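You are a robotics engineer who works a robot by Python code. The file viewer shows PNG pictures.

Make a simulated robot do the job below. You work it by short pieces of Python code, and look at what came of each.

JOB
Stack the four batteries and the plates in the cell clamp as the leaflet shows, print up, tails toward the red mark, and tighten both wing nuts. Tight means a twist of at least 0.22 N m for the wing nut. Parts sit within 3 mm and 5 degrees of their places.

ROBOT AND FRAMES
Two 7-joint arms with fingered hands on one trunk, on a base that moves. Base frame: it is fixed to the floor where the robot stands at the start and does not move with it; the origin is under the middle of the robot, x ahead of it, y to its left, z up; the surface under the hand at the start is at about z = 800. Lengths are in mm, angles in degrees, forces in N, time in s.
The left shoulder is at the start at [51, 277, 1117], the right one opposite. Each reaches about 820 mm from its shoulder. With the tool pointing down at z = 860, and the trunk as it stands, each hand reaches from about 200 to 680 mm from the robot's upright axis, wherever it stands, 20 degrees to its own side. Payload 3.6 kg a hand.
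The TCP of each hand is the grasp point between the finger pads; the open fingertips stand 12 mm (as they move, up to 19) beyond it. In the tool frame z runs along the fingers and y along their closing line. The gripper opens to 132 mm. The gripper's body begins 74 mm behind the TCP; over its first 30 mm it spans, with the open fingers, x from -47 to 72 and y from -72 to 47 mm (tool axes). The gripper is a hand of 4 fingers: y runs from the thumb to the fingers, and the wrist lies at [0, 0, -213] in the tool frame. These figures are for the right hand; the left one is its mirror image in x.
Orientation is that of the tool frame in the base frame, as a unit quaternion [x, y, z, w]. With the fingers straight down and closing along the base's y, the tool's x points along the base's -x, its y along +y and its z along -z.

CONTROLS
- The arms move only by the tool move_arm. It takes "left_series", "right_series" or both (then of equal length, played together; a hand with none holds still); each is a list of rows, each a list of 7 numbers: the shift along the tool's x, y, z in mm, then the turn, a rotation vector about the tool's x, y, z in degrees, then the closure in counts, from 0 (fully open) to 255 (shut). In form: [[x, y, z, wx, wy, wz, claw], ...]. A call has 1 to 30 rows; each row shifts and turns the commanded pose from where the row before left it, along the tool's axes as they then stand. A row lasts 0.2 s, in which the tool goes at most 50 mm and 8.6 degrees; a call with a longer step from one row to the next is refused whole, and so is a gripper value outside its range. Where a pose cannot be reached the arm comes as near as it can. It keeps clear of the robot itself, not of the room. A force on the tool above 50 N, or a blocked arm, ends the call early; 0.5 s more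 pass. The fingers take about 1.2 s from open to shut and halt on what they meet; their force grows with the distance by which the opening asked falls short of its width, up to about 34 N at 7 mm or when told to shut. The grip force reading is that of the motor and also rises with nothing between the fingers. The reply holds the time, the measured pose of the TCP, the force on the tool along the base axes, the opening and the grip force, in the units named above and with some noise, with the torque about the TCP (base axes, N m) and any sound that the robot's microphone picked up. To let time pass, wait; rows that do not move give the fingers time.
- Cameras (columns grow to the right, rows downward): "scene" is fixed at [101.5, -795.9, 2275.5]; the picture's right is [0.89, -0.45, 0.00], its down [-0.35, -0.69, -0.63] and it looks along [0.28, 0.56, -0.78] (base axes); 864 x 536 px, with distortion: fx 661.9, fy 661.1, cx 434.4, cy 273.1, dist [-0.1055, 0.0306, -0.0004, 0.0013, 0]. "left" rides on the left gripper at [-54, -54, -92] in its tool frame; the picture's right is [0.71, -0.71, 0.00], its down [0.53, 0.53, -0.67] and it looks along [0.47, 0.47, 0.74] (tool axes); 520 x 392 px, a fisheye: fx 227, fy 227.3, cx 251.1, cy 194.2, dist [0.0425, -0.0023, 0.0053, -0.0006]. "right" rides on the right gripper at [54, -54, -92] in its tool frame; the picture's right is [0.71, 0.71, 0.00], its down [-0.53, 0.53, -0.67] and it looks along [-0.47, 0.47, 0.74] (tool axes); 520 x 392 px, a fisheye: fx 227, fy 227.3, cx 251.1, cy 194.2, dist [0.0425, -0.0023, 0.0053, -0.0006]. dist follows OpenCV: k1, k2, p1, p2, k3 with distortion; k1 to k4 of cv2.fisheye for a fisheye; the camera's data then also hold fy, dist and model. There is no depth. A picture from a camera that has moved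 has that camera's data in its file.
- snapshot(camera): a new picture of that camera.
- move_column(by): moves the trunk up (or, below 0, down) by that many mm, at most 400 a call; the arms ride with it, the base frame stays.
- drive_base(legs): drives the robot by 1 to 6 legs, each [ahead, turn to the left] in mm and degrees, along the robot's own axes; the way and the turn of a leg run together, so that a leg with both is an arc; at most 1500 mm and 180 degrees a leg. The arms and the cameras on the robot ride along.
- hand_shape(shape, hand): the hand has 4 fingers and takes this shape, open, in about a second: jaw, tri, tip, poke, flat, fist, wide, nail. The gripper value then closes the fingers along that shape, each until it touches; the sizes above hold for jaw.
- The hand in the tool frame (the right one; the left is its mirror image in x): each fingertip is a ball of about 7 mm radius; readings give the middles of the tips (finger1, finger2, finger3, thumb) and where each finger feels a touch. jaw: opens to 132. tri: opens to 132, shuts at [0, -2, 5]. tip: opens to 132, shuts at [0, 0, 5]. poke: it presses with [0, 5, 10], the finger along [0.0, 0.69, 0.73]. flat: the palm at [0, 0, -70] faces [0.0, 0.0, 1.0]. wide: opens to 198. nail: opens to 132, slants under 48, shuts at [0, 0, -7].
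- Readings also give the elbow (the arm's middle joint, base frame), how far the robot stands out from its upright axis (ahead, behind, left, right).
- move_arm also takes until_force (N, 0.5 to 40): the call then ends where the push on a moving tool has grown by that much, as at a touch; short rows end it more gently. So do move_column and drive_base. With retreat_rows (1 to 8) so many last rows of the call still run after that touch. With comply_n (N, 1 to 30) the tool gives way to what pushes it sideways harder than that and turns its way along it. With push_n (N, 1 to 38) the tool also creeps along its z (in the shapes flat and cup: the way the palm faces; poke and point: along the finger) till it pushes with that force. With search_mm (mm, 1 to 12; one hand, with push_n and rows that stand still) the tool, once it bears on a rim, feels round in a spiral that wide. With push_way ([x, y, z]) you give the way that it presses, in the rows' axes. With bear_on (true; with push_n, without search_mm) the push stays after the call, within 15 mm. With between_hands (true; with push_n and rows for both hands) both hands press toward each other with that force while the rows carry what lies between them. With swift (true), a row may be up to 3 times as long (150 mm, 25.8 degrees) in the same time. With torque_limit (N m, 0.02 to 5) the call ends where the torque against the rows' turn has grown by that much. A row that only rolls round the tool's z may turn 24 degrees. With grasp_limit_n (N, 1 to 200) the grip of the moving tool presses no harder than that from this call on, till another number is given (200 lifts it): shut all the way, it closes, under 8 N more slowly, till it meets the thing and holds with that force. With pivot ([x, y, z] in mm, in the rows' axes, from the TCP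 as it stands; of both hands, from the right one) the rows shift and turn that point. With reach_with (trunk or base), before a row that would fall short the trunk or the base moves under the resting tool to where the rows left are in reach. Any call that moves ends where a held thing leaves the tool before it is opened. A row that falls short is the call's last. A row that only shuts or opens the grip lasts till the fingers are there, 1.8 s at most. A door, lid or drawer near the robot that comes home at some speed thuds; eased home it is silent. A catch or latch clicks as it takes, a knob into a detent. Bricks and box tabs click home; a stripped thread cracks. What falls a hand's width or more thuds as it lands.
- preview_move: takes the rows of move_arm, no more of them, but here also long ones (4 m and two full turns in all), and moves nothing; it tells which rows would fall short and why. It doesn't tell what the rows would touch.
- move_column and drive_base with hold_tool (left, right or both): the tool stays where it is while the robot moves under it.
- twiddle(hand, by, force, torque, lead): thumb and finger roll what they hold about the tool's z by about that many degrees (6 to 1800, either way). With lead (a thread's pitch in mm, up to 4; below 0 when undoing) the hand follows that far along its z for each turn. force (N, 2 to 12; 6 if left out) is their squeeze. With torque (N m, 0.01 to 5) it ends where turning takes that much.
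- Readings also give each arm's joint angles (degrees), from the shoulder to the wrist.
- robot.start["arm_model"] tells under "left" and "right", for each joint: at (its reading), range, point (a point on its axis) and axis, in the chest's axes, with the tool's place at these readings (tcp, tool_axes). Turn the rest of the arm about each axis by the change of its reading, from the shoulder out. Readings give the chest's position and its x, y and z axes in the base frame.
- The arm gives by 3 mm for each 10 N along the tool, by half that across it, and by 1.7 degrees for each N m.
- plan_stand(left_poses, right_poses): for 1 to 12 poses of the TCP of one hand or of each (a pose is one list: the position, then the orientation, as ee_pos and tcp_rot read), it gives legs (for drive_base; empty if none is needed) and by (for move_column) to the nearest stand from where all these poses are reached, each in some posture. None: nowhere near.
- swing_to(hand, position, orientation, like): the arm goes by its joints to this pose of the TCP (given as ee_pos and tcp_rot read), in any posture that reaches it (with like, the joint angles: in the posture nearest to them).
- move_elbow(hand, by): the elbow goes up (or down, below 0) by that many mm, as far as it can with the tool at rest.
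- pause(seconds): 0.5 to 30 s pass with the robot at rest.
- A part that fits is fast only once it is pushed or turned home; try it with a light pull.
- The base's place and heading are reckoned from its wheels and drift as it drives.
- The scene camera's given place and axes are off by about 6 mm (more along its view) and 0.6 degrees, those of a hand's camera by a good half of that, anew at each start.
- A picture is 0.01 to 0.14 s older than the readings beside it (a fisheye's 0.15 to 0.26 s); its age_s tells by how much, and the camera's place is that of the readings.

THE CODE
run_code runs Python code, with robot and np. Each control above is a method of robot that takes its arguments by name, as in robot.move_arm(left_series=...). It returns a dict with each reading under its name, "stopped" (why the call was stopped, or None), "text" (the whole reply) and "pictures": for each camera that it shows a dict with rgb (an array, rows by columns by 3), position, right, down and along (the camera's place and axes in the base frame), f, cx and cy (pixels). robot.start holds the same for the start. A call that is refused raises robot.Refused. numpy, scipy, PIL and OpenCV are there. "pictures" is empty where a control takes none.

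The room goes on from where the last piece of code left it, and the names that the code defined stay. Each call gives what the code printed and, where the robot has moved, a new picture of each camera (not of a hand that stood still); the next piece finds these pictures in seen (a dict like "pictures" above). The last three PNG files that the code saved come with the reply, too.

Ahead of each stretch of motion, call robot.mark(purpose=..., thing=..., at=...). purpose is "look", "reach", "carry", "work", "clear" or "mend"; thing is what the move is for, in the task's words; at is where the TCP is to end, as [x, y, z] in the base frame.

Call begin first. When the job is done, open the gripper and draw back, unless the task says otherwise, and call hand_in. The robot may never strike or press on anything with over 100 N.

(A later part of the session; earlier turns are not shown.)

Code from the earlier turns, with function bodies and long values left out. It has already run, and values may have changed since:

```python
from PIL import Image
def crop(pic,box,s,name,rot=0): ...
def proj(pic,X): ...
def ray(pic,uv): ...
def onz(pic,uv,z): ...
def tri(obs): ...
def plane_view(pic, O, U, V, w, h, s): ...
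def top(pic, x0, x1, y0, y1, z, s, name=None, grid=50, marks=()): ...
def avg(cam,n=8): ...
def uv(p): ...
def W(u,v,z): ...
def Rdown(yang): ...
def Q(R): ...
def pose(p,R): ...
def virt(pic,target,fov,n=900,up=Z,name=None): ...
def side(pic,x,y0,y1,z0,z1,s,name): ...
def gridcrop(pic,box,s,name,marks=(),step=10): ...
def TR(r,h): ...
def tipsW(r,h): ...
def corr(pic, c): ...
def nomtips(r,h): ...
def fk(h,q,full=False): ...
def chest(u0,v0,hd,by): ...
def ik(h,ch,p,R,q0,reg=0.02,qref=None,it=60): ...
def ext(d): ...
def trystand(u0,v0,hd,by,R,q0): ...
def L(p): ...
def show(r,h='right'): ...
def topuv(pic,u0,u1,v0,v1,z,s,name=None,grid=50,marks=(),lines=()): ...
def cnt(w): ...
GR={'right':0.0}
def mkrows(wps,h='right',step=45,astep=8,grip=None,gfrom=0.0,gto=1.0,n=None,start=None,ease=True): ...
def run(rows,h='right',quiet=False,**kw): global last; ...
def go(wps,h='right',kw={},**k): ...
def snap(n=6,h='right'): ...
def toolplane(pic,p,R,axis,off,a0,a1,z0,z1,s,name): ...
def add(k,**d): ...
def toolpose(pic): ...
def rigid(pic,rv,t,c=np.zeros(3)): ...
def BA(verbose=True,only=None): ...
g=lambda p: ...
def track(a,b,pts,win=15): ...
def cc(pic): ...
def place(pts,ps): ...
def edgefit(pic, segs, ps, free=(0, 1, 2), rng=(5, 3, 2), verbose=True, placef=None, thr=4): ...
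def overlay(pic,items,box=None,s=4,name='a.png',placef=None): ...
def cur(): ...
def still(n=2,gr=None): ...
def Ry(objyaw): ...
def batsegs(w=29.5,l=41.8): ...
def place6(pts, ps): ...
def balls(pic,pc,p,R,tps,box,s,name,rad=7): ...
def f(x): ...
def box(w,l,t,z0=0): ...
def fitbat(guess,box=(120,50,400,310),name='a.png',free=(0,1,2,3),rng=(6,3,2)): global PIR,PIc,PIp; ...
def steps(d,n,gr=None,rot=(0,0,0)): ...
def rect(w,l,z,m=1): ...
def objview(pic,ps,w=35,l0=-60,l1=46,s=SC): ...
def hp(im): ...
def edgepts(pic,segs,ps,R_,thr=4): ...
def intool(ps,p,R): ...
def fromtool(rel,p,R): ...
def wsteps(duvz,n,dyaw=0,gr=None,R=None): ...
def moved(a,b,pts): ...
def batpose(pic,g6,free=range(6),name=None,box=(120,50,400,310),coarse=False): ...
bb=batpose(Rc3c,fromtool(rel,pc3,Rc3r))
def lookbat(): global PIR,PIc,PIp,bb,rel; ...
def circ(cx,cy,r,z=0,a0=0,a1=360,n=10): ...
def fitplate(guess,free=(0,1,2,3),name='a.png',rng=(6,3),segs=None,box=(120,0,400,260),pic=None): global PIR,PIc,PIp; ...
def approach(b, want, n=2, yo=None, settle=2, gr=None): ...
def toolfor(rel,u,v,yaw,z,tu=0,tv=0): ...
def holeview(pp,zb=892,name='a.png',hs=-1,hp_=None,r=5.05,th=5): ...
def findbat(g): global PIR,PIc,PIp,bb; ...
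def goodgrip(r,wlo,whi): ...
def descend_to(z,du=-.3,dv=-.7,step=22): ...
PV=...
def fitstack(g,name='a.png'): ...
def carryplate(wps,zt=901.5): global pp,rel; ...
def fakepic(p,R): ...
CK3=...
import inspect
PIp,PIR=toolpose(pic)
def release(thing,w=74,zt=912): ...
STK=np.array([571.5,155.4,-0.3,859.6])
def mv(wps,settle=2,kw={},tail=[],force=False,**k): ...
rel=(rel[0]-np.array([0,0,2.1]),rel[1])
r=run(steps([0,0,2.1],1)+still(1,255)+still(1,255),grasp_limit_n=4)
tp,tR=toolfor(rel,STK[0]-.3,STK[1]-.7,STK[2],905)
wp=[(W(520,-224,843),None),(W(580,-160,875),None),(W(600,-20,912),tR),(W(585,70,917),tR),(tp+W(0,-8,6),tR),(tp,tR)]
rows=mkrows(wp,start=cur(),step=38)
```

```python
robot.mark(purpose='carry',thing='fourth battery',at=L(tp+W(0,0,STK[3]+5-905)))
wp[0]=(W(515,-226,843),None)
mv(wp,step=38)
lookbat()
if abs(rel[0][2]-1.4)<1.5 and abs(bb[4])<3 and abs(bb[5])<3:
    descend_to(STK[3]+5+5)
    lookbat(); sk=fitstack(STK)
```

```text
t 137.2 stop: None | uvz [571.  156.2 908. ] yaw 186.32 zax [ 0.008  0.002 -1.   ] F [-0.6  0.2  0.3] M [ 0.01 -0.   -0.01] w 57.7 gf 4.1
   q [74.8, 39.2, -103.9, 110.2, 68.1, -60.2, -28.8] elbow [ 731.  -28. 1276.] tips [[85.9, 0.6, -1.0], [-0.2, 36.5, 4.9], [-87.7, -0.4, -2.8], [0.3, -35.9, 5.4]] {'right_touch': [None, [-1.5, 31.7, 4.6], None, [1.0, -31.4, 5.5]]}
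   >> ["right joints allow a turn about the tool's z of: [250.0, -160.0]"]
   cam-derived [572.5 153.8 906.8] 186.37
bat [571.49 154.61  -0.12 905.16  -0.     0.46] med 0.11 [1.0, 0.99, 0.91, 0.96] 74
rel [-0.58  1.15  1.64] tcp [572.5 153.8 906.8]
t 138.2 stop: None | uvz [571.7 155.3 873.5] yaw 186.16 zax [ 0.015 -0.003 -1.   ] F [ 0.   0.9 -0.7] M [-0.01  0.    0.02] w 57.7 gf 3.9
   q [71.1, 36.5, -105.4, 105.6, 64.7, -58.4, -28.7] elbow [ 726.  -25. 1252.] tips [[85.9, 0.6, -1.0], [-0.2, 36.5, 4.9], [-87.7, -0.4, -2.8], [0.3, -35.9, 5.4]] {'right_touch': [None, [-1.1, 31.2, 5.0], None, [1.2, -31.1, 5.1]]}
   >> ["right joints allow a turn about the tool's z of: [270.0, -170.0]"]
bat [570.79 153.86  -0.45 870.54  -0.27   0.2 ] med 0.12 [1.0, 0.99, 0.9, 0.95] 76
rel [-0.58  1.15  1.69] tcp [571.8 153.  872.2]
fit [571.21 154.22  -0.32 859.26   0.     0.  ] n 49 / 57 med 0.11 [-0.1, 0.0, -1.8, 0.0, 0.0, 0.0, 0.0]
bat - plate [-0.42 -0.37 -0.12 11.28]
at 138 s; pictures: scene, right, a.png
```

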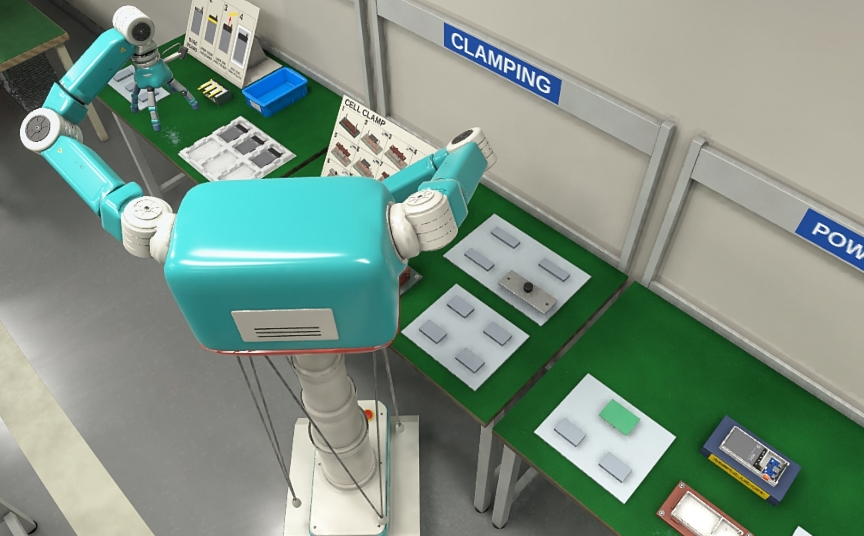

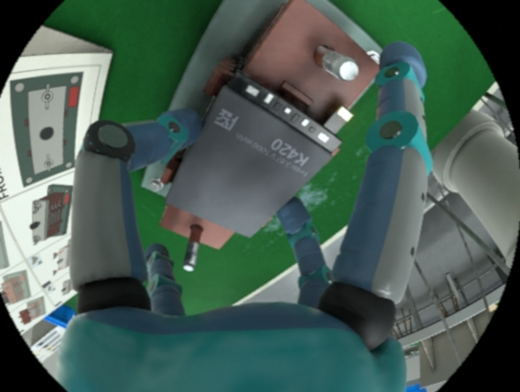

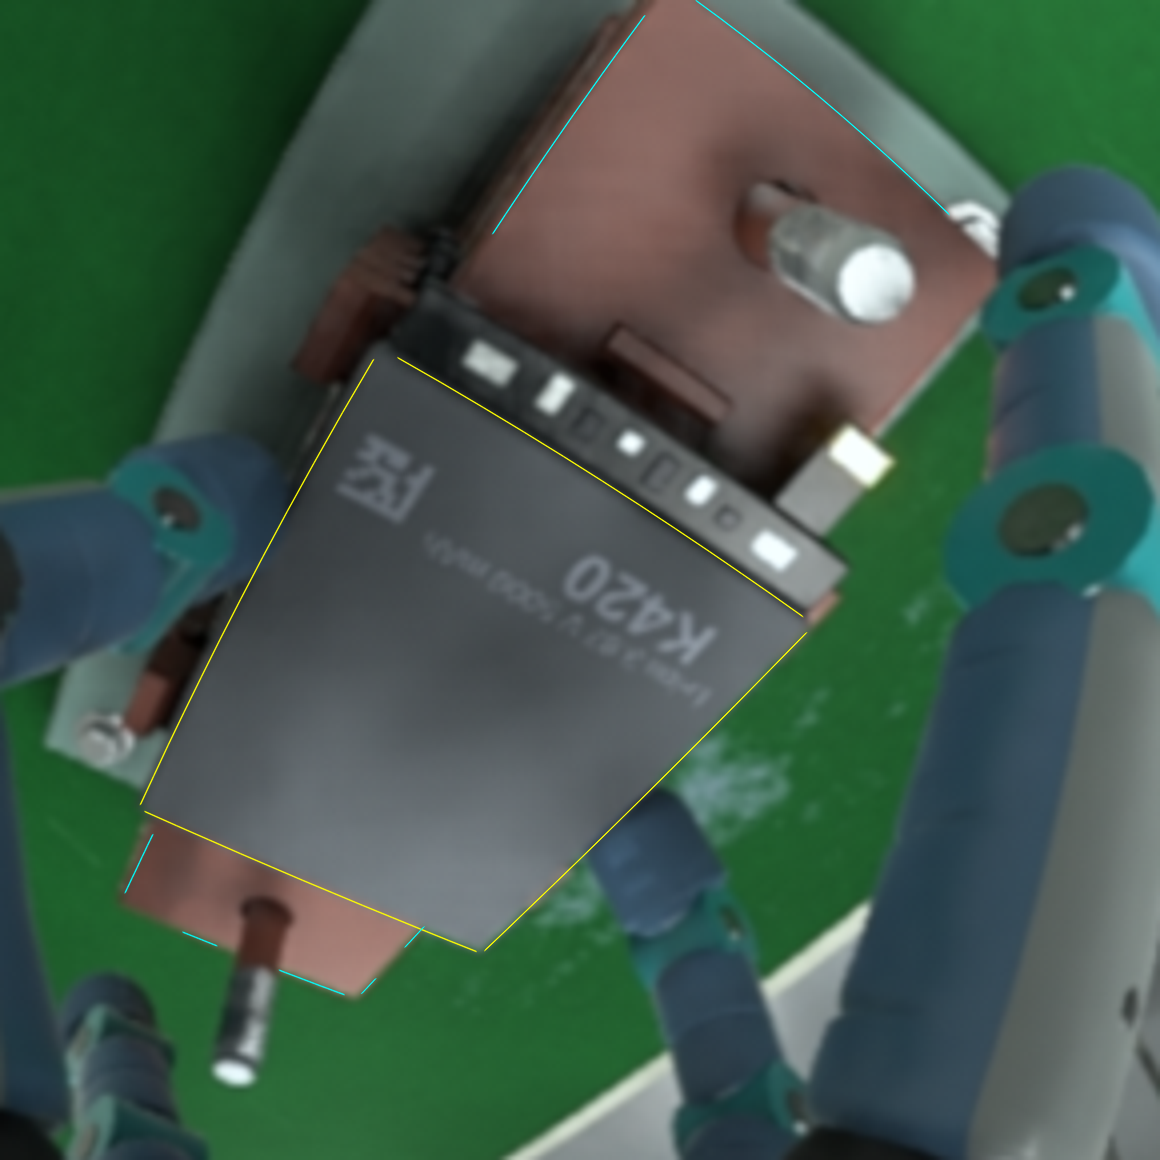

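```python
run(wsteps([.2,0,-4],1)+wsteps([0,0,-2.3],1)+still(2))
lookbat(); sk=fitstack(sk)
```

```text
t 139.1 stop: None | uvz [572.1 155.2 866.4] yaw 186.0 zax [ 0.014 -0.001 -1.   ] F [1.6 0.5 1.1] M [-0.02  0.02  0.01] w 57.7 gf 4.2
   q [70.4, 36.1, -105.6, 104.6, 64.1, -57.9, -28.9] elbow [ 723.  -25. 1250.] tips [[85.9, 0.6, -1.0], [-0.2, 36.5, 4.9], [-87.7, -0.4, -2.8], [0.4, -35.0, 4.7]] {'right_touch': [None, [-1.3, 30.1, 4.9], None, [1.5, -30.7, 5.5]]}
   >> ["right joints allow a turn about the tool's z of: [270.0, -170.0]"]
bat [571.93 155.12  -0.57 865.78   0.31   0.32] med 0.11 [1.0, 0.99, 0.87, 0.9] 73
rel [-0.54  1.08  0.9 ] tcp [572.8 154.3 866.7]
fit [572.1  155.71  -0.58 860.8    0.     0.  ] n 55 / 57 med 0.21 [-0.0, -0.0, -0.2, 0.4, 0.5, -0.0, -0.0]
bat - plate [-0.17 -0.59  0.    4.98]
at 139 s; pictures: scene, right, a.png
```

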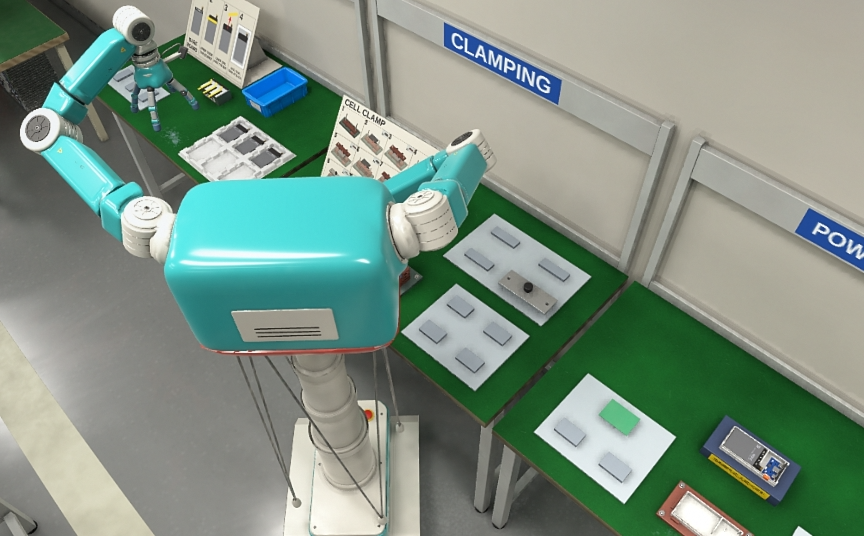

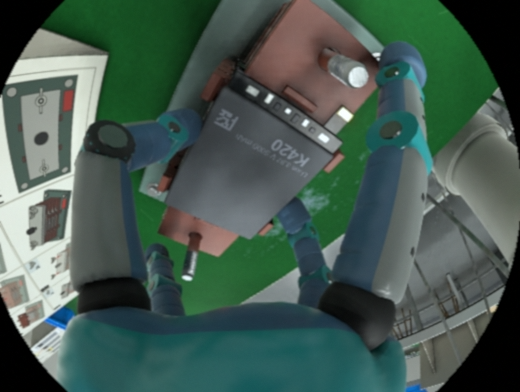

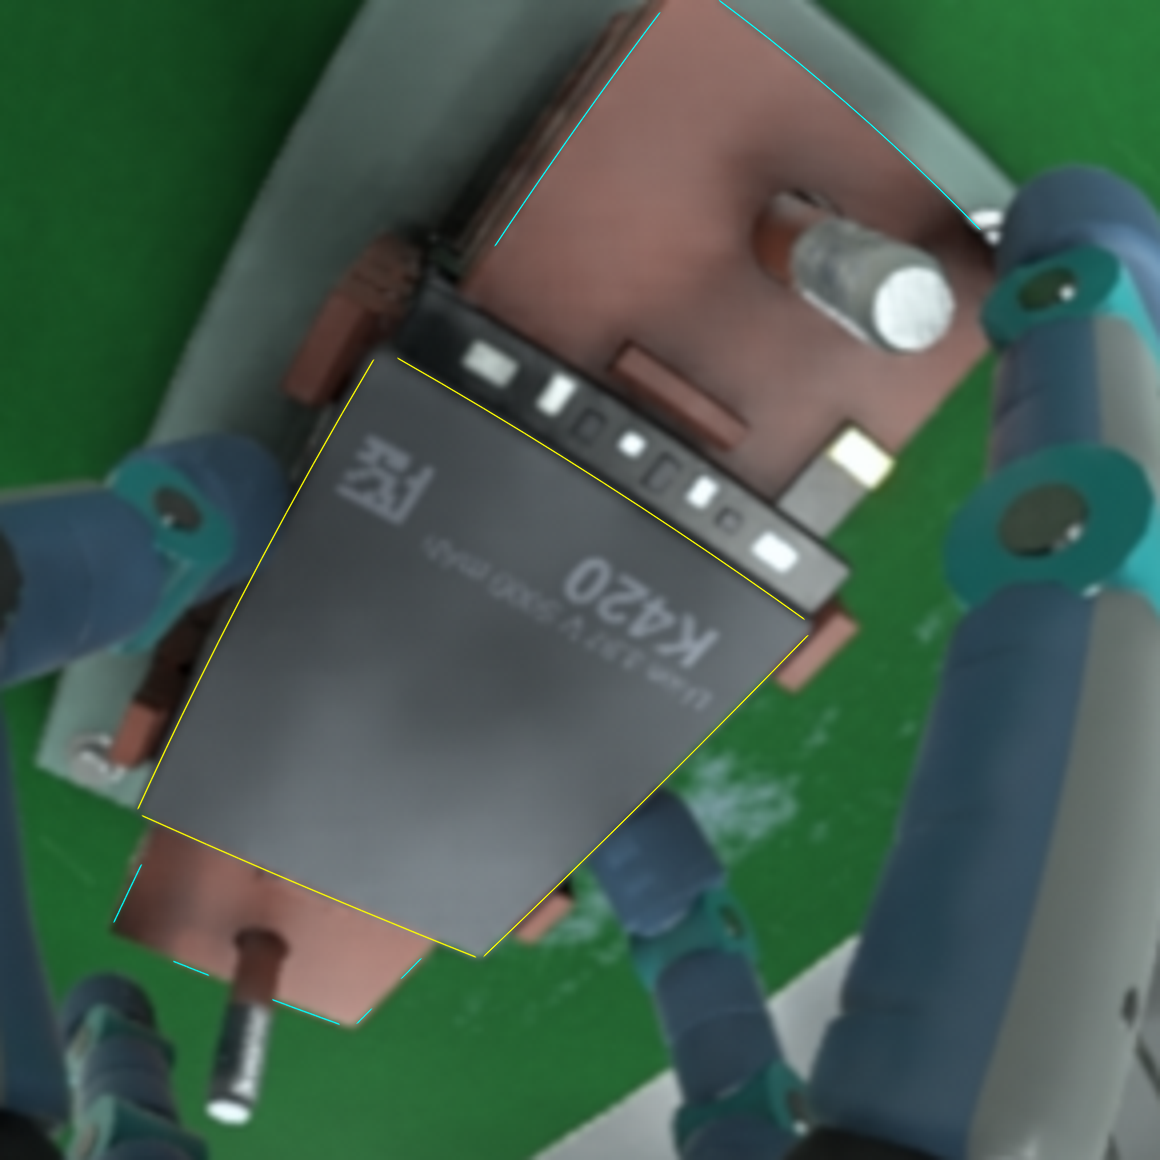

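```python
release('fourth battery')
pic,_,_=snap(6);PIc=cc(pic);PIp,PIR=toolpose(pic)
b4=batpose(PIc,bb,free=(0,1,2,3),name='a.png',box=(150,20,400,270))
s_=edgefit(PIc,PV,np.r_[sk,0,0],free=(0,1,2,3),placef=place6,rng=(3,2,2));print(b4-s_)
PIC_STACK4=PIc
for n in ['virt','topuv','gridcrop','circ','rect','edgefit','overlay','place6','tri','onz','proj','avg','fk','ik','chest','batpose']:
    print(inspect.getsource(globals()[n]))
print(CK3)
```

```text
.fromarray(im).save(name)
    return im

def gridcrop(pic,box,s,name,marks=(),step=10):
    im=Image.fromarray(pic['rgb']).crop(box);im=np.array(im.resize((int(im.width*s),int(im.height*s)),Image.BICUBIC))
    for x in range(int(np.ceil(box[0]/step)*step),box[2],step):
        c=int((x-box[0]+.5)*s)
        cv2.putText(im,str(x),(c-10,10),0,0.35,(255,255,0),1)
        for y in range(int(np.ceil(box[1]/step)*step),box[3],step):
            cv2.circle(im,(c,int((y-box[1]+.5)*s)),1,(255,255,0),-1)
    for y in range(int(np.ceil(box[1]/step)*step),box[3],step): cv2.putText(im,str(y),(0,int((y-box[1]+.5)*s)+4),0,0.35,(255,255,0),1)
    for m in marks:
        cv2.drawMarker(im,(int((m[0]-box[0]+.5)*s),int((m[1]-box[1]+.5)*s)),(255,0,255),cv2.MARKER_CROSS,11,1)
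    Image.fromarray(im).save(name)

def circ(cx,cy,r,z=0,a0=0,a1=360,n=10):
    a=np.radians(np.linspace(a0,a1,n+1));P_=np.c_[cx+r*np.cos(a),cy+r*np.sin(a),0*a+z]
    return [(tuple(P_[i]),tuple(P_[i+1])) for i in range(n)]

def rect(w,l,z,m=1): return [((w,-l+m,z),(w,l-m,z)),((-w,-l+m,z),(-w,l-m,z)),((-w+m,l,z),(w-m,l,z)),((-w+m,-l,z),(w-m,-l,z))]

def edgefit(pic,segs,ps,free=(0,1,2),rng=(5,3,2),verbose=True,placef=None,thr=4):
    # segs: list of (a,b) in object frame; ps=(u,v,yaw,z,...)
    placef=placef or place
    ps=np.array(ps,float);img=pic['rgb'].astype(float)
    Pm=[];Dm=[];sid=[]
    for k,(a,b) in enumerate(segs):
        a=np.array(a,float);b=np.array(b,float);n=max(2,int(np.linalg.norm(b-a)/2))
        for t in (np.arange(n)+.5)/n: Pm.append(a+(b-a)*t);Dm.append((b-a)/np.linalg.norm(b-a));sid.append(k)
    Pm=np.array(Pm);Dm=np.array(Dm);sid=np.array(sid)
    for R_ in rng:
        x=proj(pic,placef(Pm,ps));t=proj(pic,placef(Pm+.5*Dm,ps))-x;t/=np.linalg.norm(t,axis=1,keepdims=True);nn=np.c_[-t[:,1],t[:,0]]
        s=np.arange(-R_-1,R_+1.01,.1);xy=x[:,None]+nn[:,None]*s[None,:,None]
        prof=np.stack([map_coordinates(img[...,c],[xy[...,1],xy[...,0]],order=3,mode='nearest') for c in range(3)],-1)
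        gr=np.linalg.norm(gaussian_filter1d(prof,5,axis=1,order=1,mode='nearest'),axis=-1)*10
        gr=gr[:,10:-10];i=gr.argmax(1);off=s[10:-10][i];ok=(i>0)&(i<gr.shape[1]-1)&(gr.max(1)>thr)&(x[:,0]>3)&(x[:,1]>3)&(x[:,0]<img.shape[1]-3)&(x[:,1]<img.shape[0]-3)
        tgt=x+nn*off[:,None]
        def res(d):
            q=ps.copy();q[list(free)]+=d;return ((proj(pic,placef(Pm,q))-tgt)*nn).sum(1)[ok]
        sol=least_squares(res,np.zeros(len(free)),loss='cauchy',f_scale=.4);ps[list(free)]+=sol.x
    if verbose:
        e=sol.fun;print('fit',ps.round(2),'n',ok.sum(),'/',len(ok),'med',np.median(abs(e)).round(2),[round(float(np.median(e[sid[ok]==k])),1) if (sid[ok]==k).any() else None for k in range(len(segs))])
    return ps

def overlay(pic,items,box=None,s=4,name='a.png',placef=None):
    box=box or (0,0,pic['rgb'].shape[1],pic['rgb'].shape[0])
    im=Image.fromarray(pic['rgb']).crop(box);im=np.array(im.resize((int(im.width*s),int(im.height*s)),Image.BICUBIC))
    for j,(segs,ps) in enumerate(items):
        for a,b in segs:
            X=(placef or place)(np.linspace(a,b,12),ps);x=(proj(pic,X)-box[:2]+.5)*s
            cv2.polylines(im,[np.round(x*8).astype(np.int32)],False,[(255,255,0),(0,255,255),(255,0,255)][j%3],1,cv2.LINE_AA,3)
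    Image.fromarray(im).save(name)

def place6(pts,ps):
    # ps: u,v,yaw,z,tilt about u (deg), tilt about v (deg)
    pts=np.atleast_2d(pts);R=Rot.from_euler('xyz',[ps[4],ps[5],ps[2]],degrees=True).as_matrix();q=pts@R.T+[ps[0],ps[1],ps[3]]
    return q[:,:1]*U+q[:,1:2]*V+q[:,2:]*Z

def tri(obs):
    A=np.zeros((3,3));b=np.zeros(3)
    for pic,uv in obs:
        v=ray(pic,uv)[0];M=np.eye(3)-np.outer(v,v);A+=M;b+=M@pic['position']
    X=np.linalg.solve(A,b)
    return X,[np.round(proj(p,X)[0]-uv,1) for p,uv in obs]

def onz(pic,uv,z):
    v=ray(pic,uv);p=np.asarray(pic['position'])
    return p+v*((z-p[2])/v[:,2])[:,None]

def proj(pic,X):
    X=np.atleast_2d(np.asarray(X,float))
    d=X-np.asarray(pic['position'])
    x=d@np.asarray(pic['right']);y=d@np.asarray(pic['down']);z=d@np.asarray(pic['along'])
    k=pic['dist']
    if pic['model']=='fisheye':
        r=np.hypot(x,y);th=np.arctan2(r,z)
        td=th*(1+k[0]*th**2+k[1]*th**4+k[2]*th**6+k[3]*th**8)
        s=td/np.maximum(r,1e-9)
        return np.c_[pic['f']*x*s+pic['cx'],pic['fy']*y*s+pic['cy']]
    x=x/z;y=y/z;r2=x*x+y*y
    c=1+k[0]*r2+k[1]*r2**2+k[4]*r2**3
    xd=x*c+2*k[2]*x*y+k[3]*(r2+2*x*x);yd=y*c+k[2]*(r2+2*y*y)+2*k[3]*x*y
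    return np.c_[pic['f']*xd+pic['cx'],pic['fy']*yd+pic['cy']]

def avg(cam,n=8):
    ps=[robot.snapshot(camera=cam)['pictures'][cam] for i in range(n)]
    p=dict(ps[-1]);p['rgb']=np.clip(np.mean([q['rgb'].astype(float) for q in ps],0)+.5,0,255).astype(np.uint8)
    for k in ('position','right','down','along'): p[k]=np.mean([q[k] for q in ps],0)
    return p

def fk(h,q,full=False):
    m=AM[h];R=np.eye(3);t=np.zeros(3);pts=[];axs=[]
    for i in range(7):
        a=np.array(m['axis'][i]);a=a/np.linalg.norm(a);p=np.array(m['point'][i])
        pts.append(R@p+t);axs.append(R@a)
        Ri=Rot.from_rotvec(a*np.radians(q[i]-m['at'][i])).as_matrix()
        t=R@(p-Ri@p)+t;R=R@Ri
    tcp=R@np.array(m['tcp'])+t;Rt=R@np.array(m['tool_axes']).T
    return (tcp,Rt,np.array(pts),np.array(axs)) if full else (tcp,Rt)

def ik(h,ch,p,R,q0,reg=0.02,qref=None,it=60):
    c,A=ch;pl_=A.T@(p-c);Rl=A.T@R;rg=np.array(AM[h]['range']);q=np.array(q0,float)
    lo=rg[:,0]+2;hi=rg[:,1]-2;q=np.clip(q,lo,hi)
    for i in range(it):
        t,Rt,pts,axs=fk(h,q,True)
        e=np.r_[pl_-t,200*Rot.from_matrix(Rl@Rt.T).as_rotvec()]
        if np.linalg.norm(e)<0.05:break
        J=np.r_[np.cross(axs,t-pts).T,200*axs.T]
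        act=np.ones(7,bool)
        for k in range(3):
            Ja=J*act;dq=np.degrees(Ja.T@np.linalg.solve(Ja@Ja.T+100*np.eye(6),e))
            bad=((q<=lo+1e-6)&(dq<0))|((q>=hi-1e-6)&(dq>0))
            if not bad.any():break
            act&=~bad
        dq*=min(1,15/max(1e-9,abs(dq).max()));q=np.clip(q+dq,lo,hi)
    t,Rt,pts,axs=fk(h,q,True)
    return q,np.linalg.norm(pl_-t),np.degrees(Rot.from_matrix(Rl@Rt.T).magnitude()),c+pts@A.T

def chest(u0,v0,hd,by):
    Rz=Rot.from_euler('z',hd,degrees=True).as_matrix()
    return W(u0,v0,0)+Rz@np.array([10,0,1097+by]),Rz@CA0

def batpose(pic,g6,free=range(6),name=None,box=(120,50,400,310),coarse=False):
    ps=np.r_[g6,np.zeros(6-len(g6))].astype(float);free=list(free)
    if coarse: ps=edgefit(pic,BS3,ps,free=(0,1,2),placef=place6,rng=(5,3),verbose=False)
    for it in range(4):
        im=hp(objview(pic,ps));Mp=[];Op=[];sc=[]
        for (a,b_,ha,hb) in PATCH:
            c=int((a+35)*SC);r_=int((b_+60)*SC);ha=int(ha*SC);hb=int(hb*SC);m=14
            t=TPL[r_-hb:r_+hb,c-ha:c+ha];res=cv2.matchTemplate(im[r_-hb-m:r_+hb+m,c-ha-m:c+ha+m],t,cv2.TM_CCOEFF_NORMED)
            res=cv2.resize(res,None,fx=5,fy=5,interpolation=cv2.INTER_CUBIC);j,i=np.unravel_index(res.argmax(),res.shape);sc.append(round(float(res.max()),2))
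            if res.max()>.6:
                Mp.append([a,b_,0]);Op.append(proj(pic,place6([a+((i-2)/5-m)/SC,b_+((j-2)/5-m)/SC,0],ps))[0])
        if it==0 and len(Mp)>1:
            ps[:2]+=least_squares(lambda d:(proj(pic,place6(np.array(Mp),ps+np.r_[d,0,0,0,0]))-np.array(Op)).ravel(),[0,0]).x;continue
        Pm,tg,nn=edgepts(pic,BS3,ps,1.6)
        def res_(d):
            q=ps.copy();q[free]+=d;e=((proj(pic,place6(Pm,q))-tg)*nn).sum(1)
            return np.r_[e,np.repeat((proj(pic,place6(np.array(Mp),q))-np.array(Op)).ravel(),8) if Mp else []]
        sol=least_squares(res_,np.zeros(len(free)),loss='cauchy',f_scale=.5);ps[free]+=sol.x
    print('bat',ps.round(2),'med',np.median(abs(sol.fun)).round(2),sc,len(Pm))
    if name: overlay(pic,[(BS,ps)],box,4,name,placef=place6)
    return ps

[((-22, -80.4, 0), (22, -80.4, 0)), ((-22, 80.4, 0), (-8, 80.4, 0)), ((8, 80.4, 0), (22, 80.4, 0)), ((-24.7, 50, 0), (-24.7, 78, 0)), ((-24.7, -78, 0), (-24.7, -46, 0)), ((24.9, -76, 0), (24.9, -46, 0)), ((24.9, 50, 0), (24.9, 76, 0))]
at 142 s; pictures: scene, right, a.png
```

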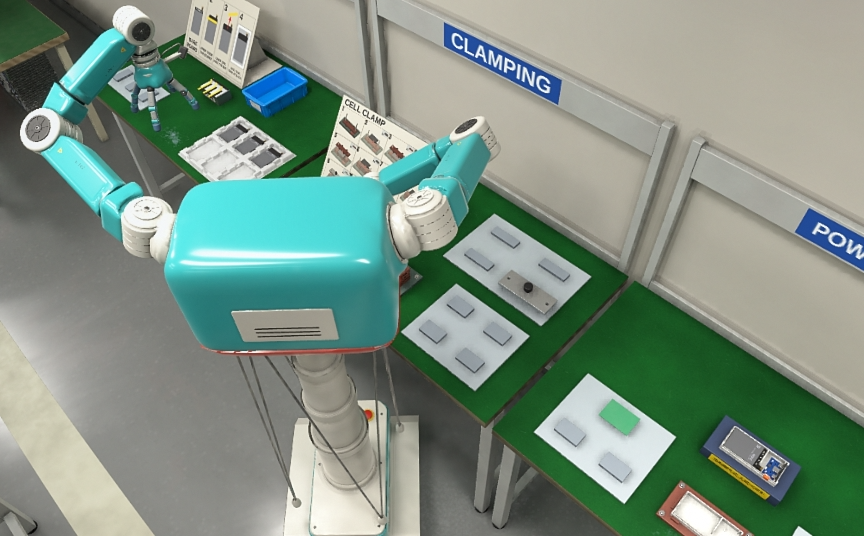

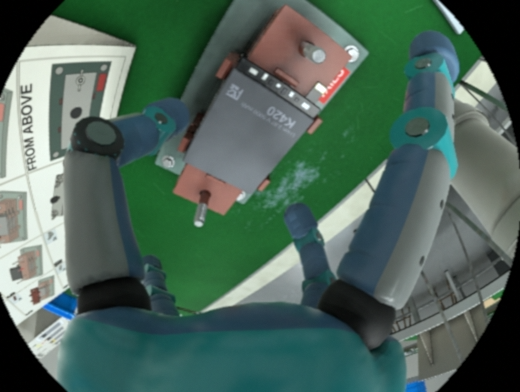

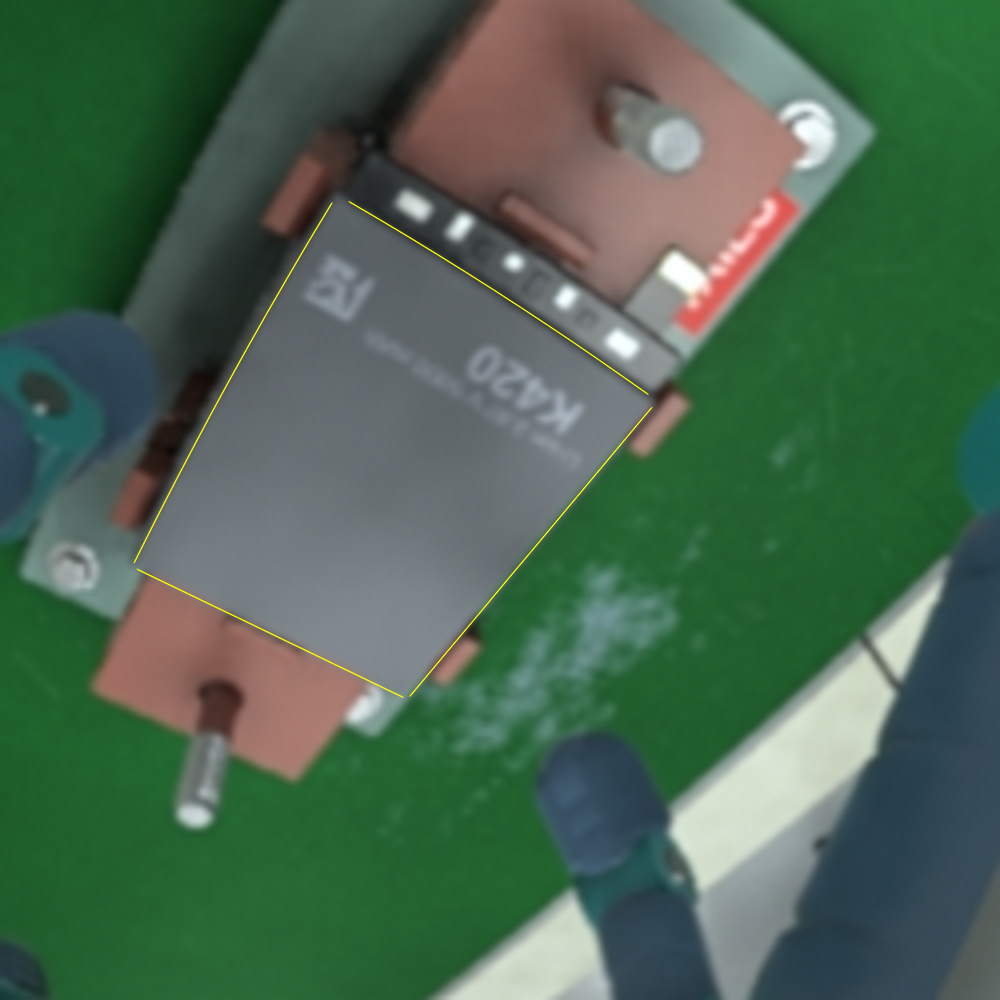

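```python
print(b4-s_)
robot.mark(purpose='reach',thing='top plate',at=L(W(780,-196,838)))
mv([(W(630,70,925),None),(W(730,-110,910),Rdown(199.4-33)),(W(778,-196,878),Rdown(199.4+1.5-45))],step=45,settle=0)
r=robot.hand_shape(shape='jaw',hand='right');last=r;GR['right']=0;show(r,'right')
pic,_,_=snap(6);PIc=cc(pic);PIp,PIR=toolpose(pic);print(uv(PIp))
Image.fromarray(topuv(PIc,720,840,-300,-90,824,5)).save('a.png')
gridcrop(PIc,(150,10,370,270),4,'b.png')
```

```text
[-0.61277973 -0.37339064  0.18889842  5.18319543  0.30989487  0.31518456]
t 144.4 stop: None | uvz [ 779.2 -195.4  878.8] yaw 155.66 zax [-0.002  0.001 -1.   ] F [ 0.2 -0.5  0.2] M [0.   0.03 0.01] w 73.0 gf 0.1
   q [59.3, 92.5, -119.8, 106.5, 77.9, -26.7, -60.1] elbow [ 723. -312. 1353.] tips [[96.3, 0.0, -10.3], [-0.1, 44.0, 6.3], [-96.7, 0.2, -9.9], [-1.0, -42.8, 5.0]] {}
   >> ["right joints allow a turn about the tool's z of: [230.0, -120.0]"]
   cam-derived [ 779.6 -196.7  877.8] 155.69
t 145.3 stop: None | uvz [ 778.7 -195.4  880. ] yaw 155.66 zax [-0.     0.002 -1.   ] F [ 0.1 -0.4  0.6] M [ 0.01 -0.   -0.01] w 130.8 gf 0.0
   q [59.4, 92.6, -119.8, 106.6, 77.6, -26.8, -59.9] elbow [ 723. -310. 1354.] tips [[73.7, 0.2, 4.8], [0.1, 71.4, 5.2], [-73.2, 0.0, 5.3], [-0.2, -71.0, 6.3]] {}
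[ 778.92611092 -195.89748355  877.8751091 ]
at 145 s; pictures: scene, right, a.png, b.png
```

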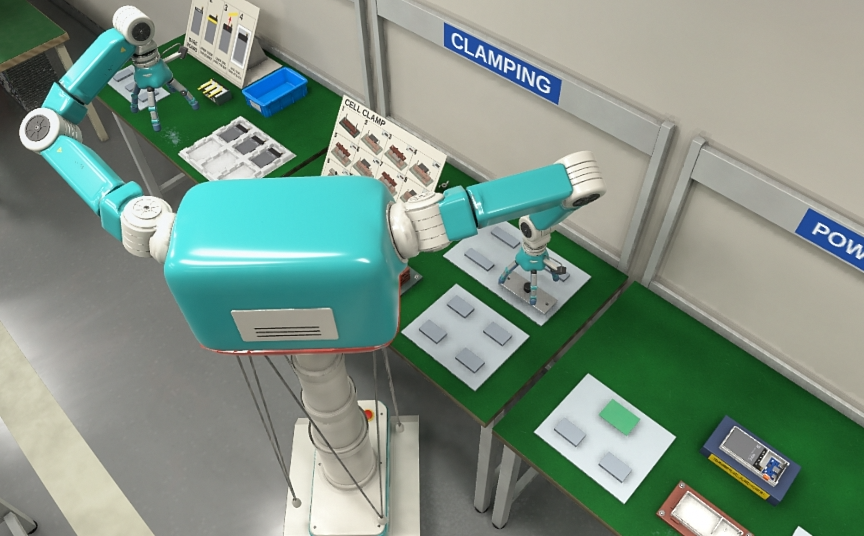

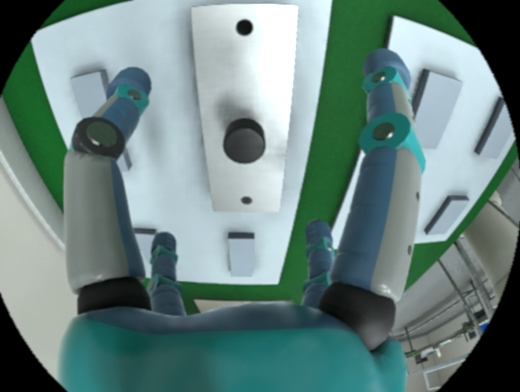

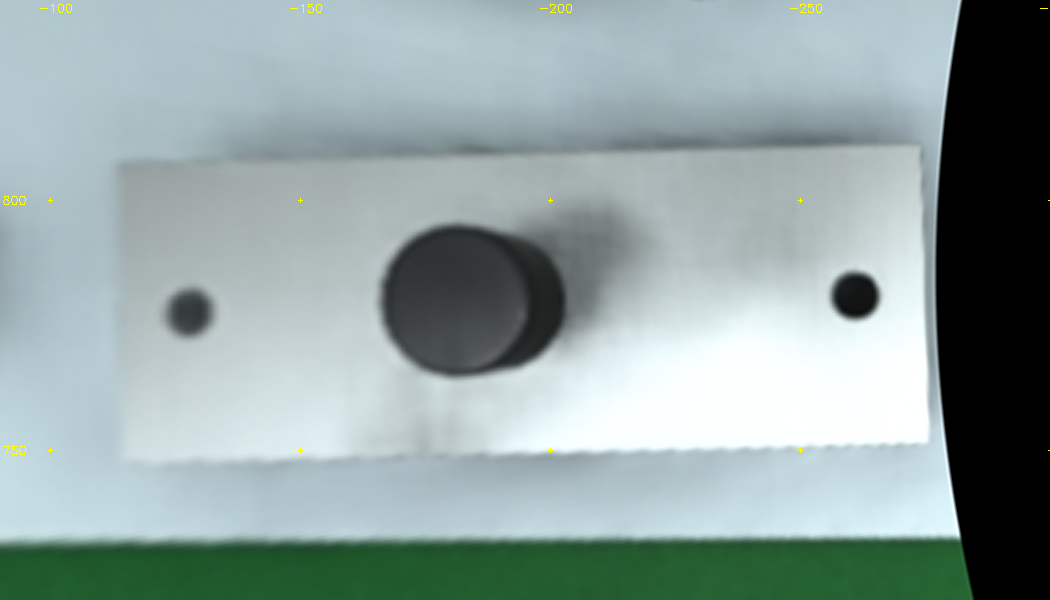

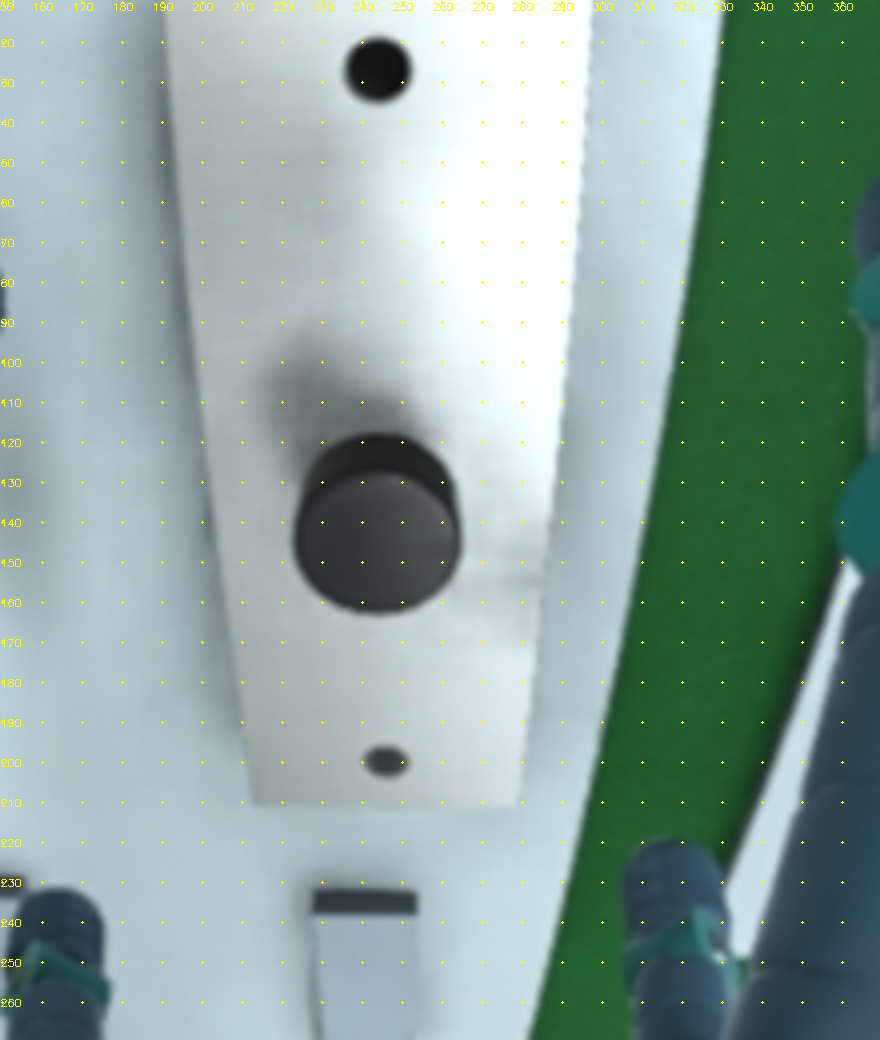

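```python
TH=circ(0,-66.3,4.8)+circ(0,66.3,4.8)
TE=[((30,-76,0),(30,76,0)),((-30,-76,0),(-30,76,0)),((-27,80.5,0),(27,80.5,0))]
tpz=edgefit(PIc,TH+TE,[779.3,-194.5,1.4,824,0,0],free=(0,1,2,3),placef=place6,rng=(3,2,1.6))
best=[]
for h in (19,20,21,22,23):
    for r_ in (12.4,12.7,13):
        KN=circ(0,0,r_,h,-20,200,16)
        x=edgefit(PIc,KN,tpz,free=(0,1),placef=place6,rng=(2,1.6),verbose=False);best.append((h,r_,(x-tpz)[:2].round(2)))
print(best)
KN=circ(0,0,12.7,21,n=16)+circ(0,0,12.7,9,180,360,8)
overlay(PIc,[(TH+TE,tpz),(KN,tpz)],(170,0,320,220),5,'a.png',place6)
print(intool(tpz,PIp,PIR)[0])
```

```text
fit [ 779.31 -194.04    1.43  823.61    0.      0.  ] n 217 / 219 med 0.2 [0.2, 0.7, 1.0, 0.8, 0.2, -0.4, -1.2, -1.2, -1.1, -0.2, 0.2, -0.0, 0.1, -0.3, -0.3, 0.1, 0.3, 0.4, 0.3, 0.1, 0.1, -0.2, 0.2]
[(19, 12.4, array([-0.75,  1.96])), (19, 12.7, array([-0.25,  2.58])), (19, 13, array([0.22, 2.43])), (20, 12.4, array([-0.51,  2.05])), (20, 12.7, array([0.23, 2.09])), (20, 13, array([0.2 , 1.73])), (21, 12.4, array([0.01, 1.73])), (21, 12.7, array([0.19, 1.39])), (21, 13, array([0.16, 1.01])), (22, 12.4, array([0.16, 1.04])), (22, 12.7, array([0.16, 0.68])), (22, 13, array([0.14, 0.31])), (23, 12.4, array([0.15, 0.34])), (23, 12.7, array([ 0.13, -0.03])), (23, 13, array([ 0.13, -0.4 ]))]
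[-1.58998967  1.04667329 54.26183188]
at 145 s; pictures: a.png
```

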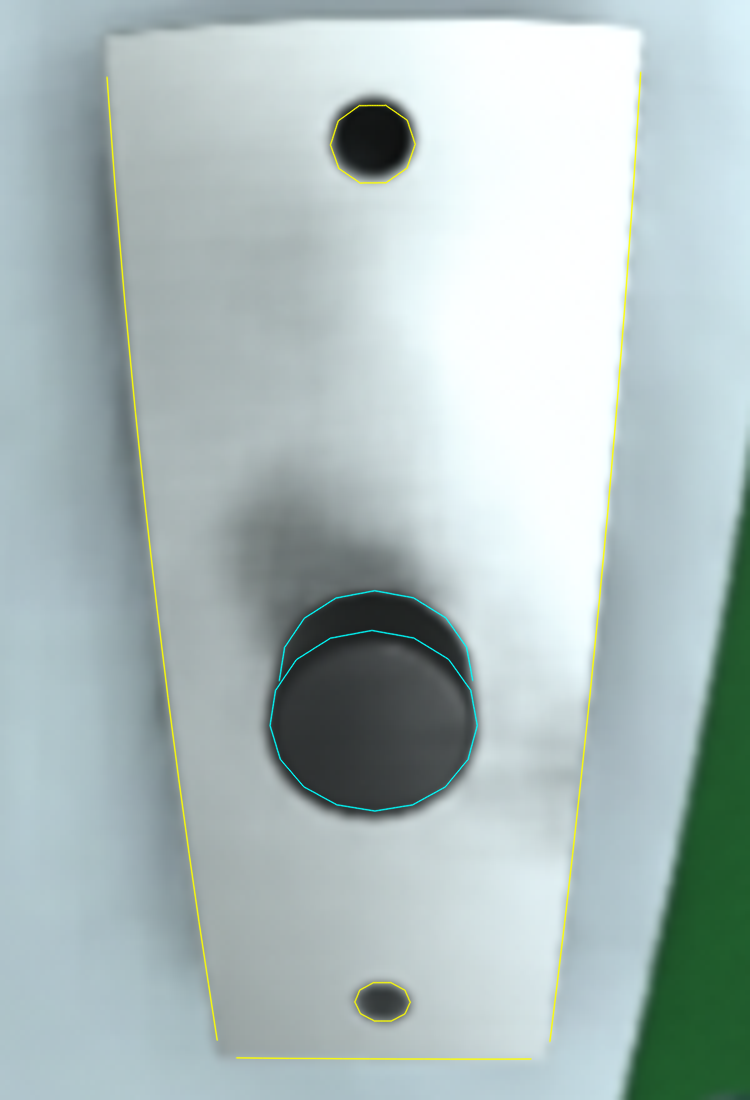

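```python
TH=circ(0,-66.3,4.9,n=16)+circ(0,66.3,4.9,n=12)
TE=[((29.8,-76,0),(29.8,-20,0)),((-29.8,-76,0),(-29.8,-20,0)),((29.8,55,0),(29.8,76,0)),((-29.8,55,0),(-29.8,76,0)),((-22,80.3,0),(22,80.3,0))]
tpz=edgefit(PIc,TH+TE,tpz,free=(0,1,2,3),placef=place6,rng=(2,1.6))
approach(tpz,[0.1,1.0,19.5],yo=-45,gr=cnt(42))
def fittop(g,free=(0,1,2,3),rng=(5,3,2),name='a.png',segs=None):
    global PIc,PIp,PIR
    pic,_,_=snap(6);PIc=cc(pic);PIp,PIR=toolpose(pic);segs=segs or TH+TE
    if g is None: g=fromtool(rel,PIp,PIR)
    b=edgefit(PIc,segs,g,free=(0,1,2),placef=place6,rng=rng[:1],verbose=False)
    b=edgefit(PIc,segs,b,free=free,placef=place6,rng=rng[1:])
    overlay(PIc,[(segs,b),(circ(0,0,12.7,22,n=16),b)],(140,0,360,270),4,name,place6)
    print('in tool',intool(b,PIp,PIR)[0].round(2),'tcp',uv(PIp).round(1));return b
tpz=fittop(tpz)
```

```text
fit [ 779.34 -194.66    1.38  824.62    0.      0.  ] n 152 / 154 med 0.2 [0.3, 0.2, 0.2, 0.3, 0.3, 0.3, 0.2, 0.3, 0.3, 0.2, 0.0, 0.1, 0.2, 0.2, 0.2, 0.5, 0.6, 0.4, 0.6, 0.4, -0.1, -0.1, 0.0, 0.2, 0.2, 0.2, 0.3, 0.4, 0.0, -0.0, -0.8, -0.1, 0.2]
t 146.7 stop: None | uvz [ 780.7 -194.2  844.5] yaw 155.66 zax [-0.     0.002 -1.   ] F [-0.2  0.3  0.1] M [-0.01 -0.01 -0.03] w 57.1 gf 0.0
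   q [55.1, 86.6, -119.3, 101.2, 75.7, -23.0, -56.9] elbow [ 732. -293. 1329.] tips [[30.2, 0.4, 4.7], [0.5, 32.3, 5.8], [-29.8, 0.2, 5.6], [0.1, -40.8, 6.0]] {}
   >> ["right joints allow a turn about the tool's z of: [230.0, -130.0]"]
fit [ 779.26 -196.73    1.36  825.41    0.      0.  ] n 140 / 154 med 0.22 [-0.2, -0.0, -0.1, 0.1, 0.1, -0.2, -0.0, -0.1, -0.1, -0.2, -0.3, -0.4, -0.1, -0.2, -0.2, -0.1, 0.5, 0.6, 0.3, -0.0, -0.1, 0.0, 0.2, 0.3, 0.2, 0.2, 0.5, 0.4, 0.3, -0.2, -0.3, -0.1, 0.1]
in tool [ 0.26 -0.5  18.05] tcp [ 779.1 -196.2  843.5]
at 147 s; pictures: scene, right, a.png
```

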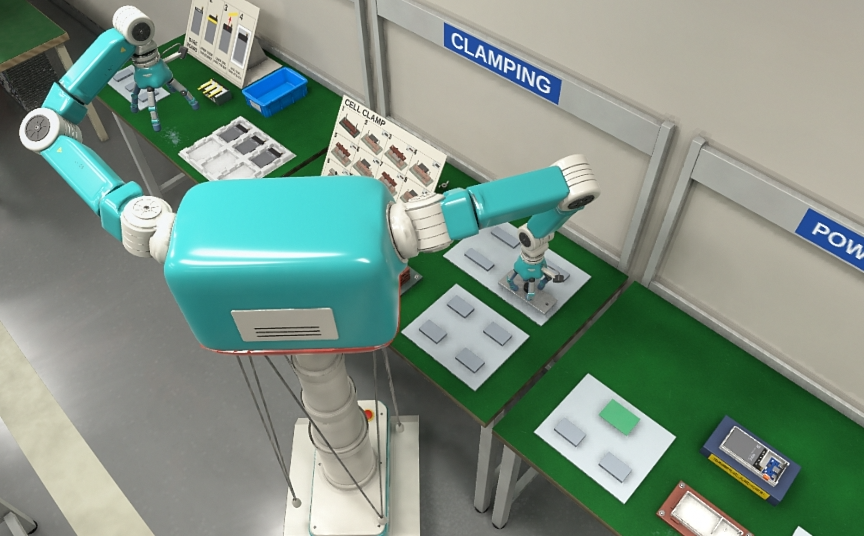

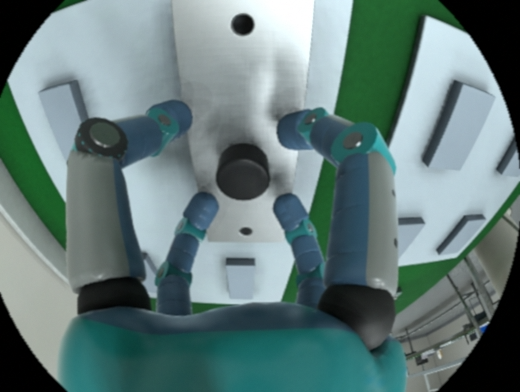

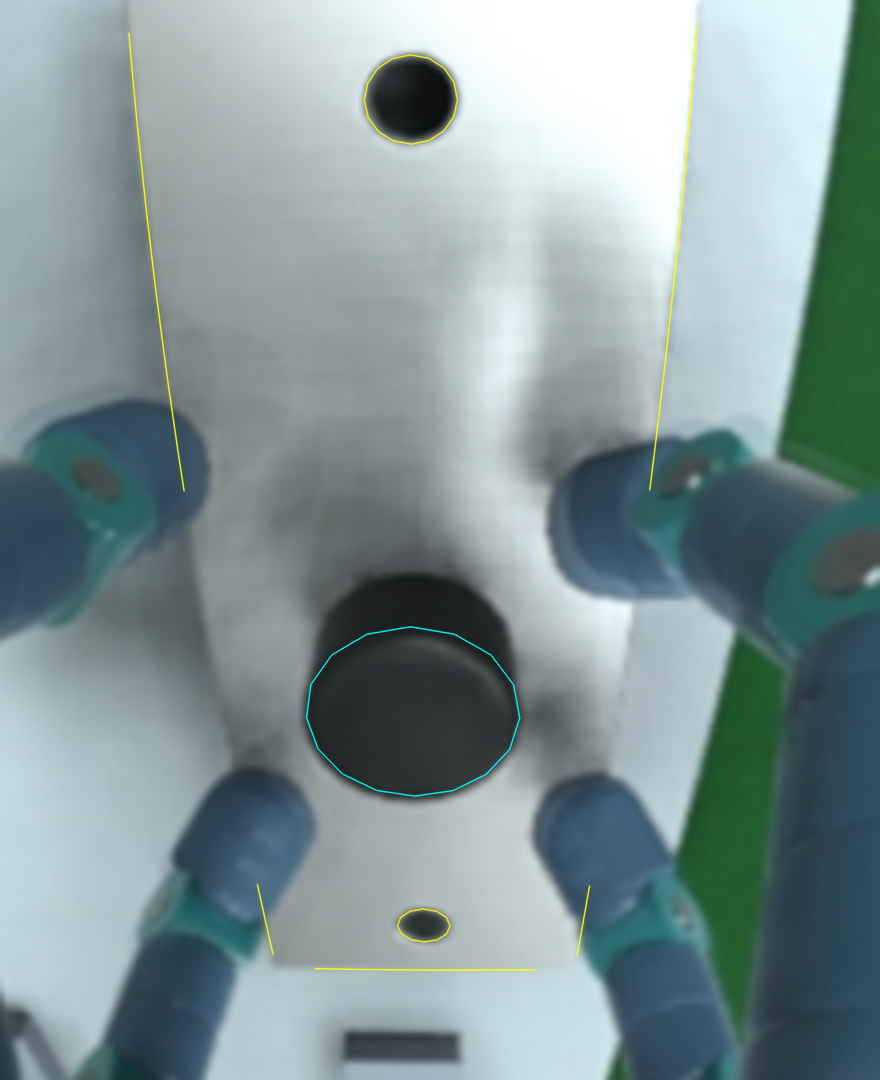

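```python
rel=intool(tpz,PIp,PIR);rel=(rel[0]-np.array([0,-1.2,-1]),rel[1])
r=run(steps([0,-1.2,-1],1)+still(1,255)+still(1,255),grasp_limit_n=14)
t=r.get('right_touch');ok=t and all(t) and 18<r['right_grip_width']<28;print(ok)
if ok:
    robot.mark(purpose='carry',thing='top plate',at=L(W(571.3,155.4,892)))
    run(wsteps([0,0,5],1)+wsteps([0,0,15],1)+still(2))
tpz=fittop(None,free=range(6));rel=intool(tpz,PIp,PIR)
```

```text
t 148.7 stop: None | uvz [ 780.7 -195.5  846.1] yaw 155.66 zax [-0.     0.002 -1.   ] F [-0.9  0.   0. ] M [0.01 0.03 0.  ] w 21.4 gf 9.6
   q [55.2, 86.8, -119.4, 101.2, 76.4, -23.1, -57.6] elbow [ 732. -293. 1326.] tips [[18.0, 0.0, 4.7], [0.7, 15.5, 5.5], [-15.2, 0.5, 4.8], [-0.3, -17.9, 4.7]] {'right_touch': [[13.7, -0.1, 4.4], [0.3, 11.2, 5.3], [-11.2, 0.4, 4.8], [0.2, -13.2, 4.4]]}
   >> ["right joints allow a turn about the tool's z of: [230.0, -130.0]"]
True
t 149.9 stop: None | uvz [ 781.3 -194.4  864.6] yaw 155.66 zax [-0.     0.002 -1.   ] F [ 0.  -0.5 -3.4] M [ 0.01  0.03 -0.01] w 22.3 gf 14.1
   q [57.2, 90.3, -119.0, 104.5, 76.9, -25.4, -58.9] elbow [ 727. -305. 1344.] tips [[18.0, 0.0, 4.7], [0.7, 15.5, 5.5], [-15.2, 0.5, 4.8], [-0.5, -17.7, 5.0]] {'right_touch': [[13.9, 0.1, 5.4], [0.0, 11.9, 4.7], [-10.5, -0.1, 5.4], [-0.6, -12.9, 5.5]]}
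   >> ["right joints allow a turn about the tool's z of: [230.0, -120.0]"]
fit [ 779.38 -194.74    1.38  845.29    0.26   -0.8 ] n 140 / 154 med 0.2 [-0.7, -0.4, -0.2, -0.2, -0.3, -0.1, -0.1, -0.2, -0.4, -0.7, -0.9, -1.2, -1.1, -0.8, -0.8, -0.8, 0.3, 0.5, 0.4, 0.2, 0.0, -0.1, 0.0, 0.1, -0.1, -0.0, 0.2, 0.2, -0.0, 0.0, -0.5, -1.3, 0.1]
in tool [-0.46  1.11 19.34] tcp [ 779.9 -195.9  864.6]
at 150 s; pictures: scene, right, a.png
```

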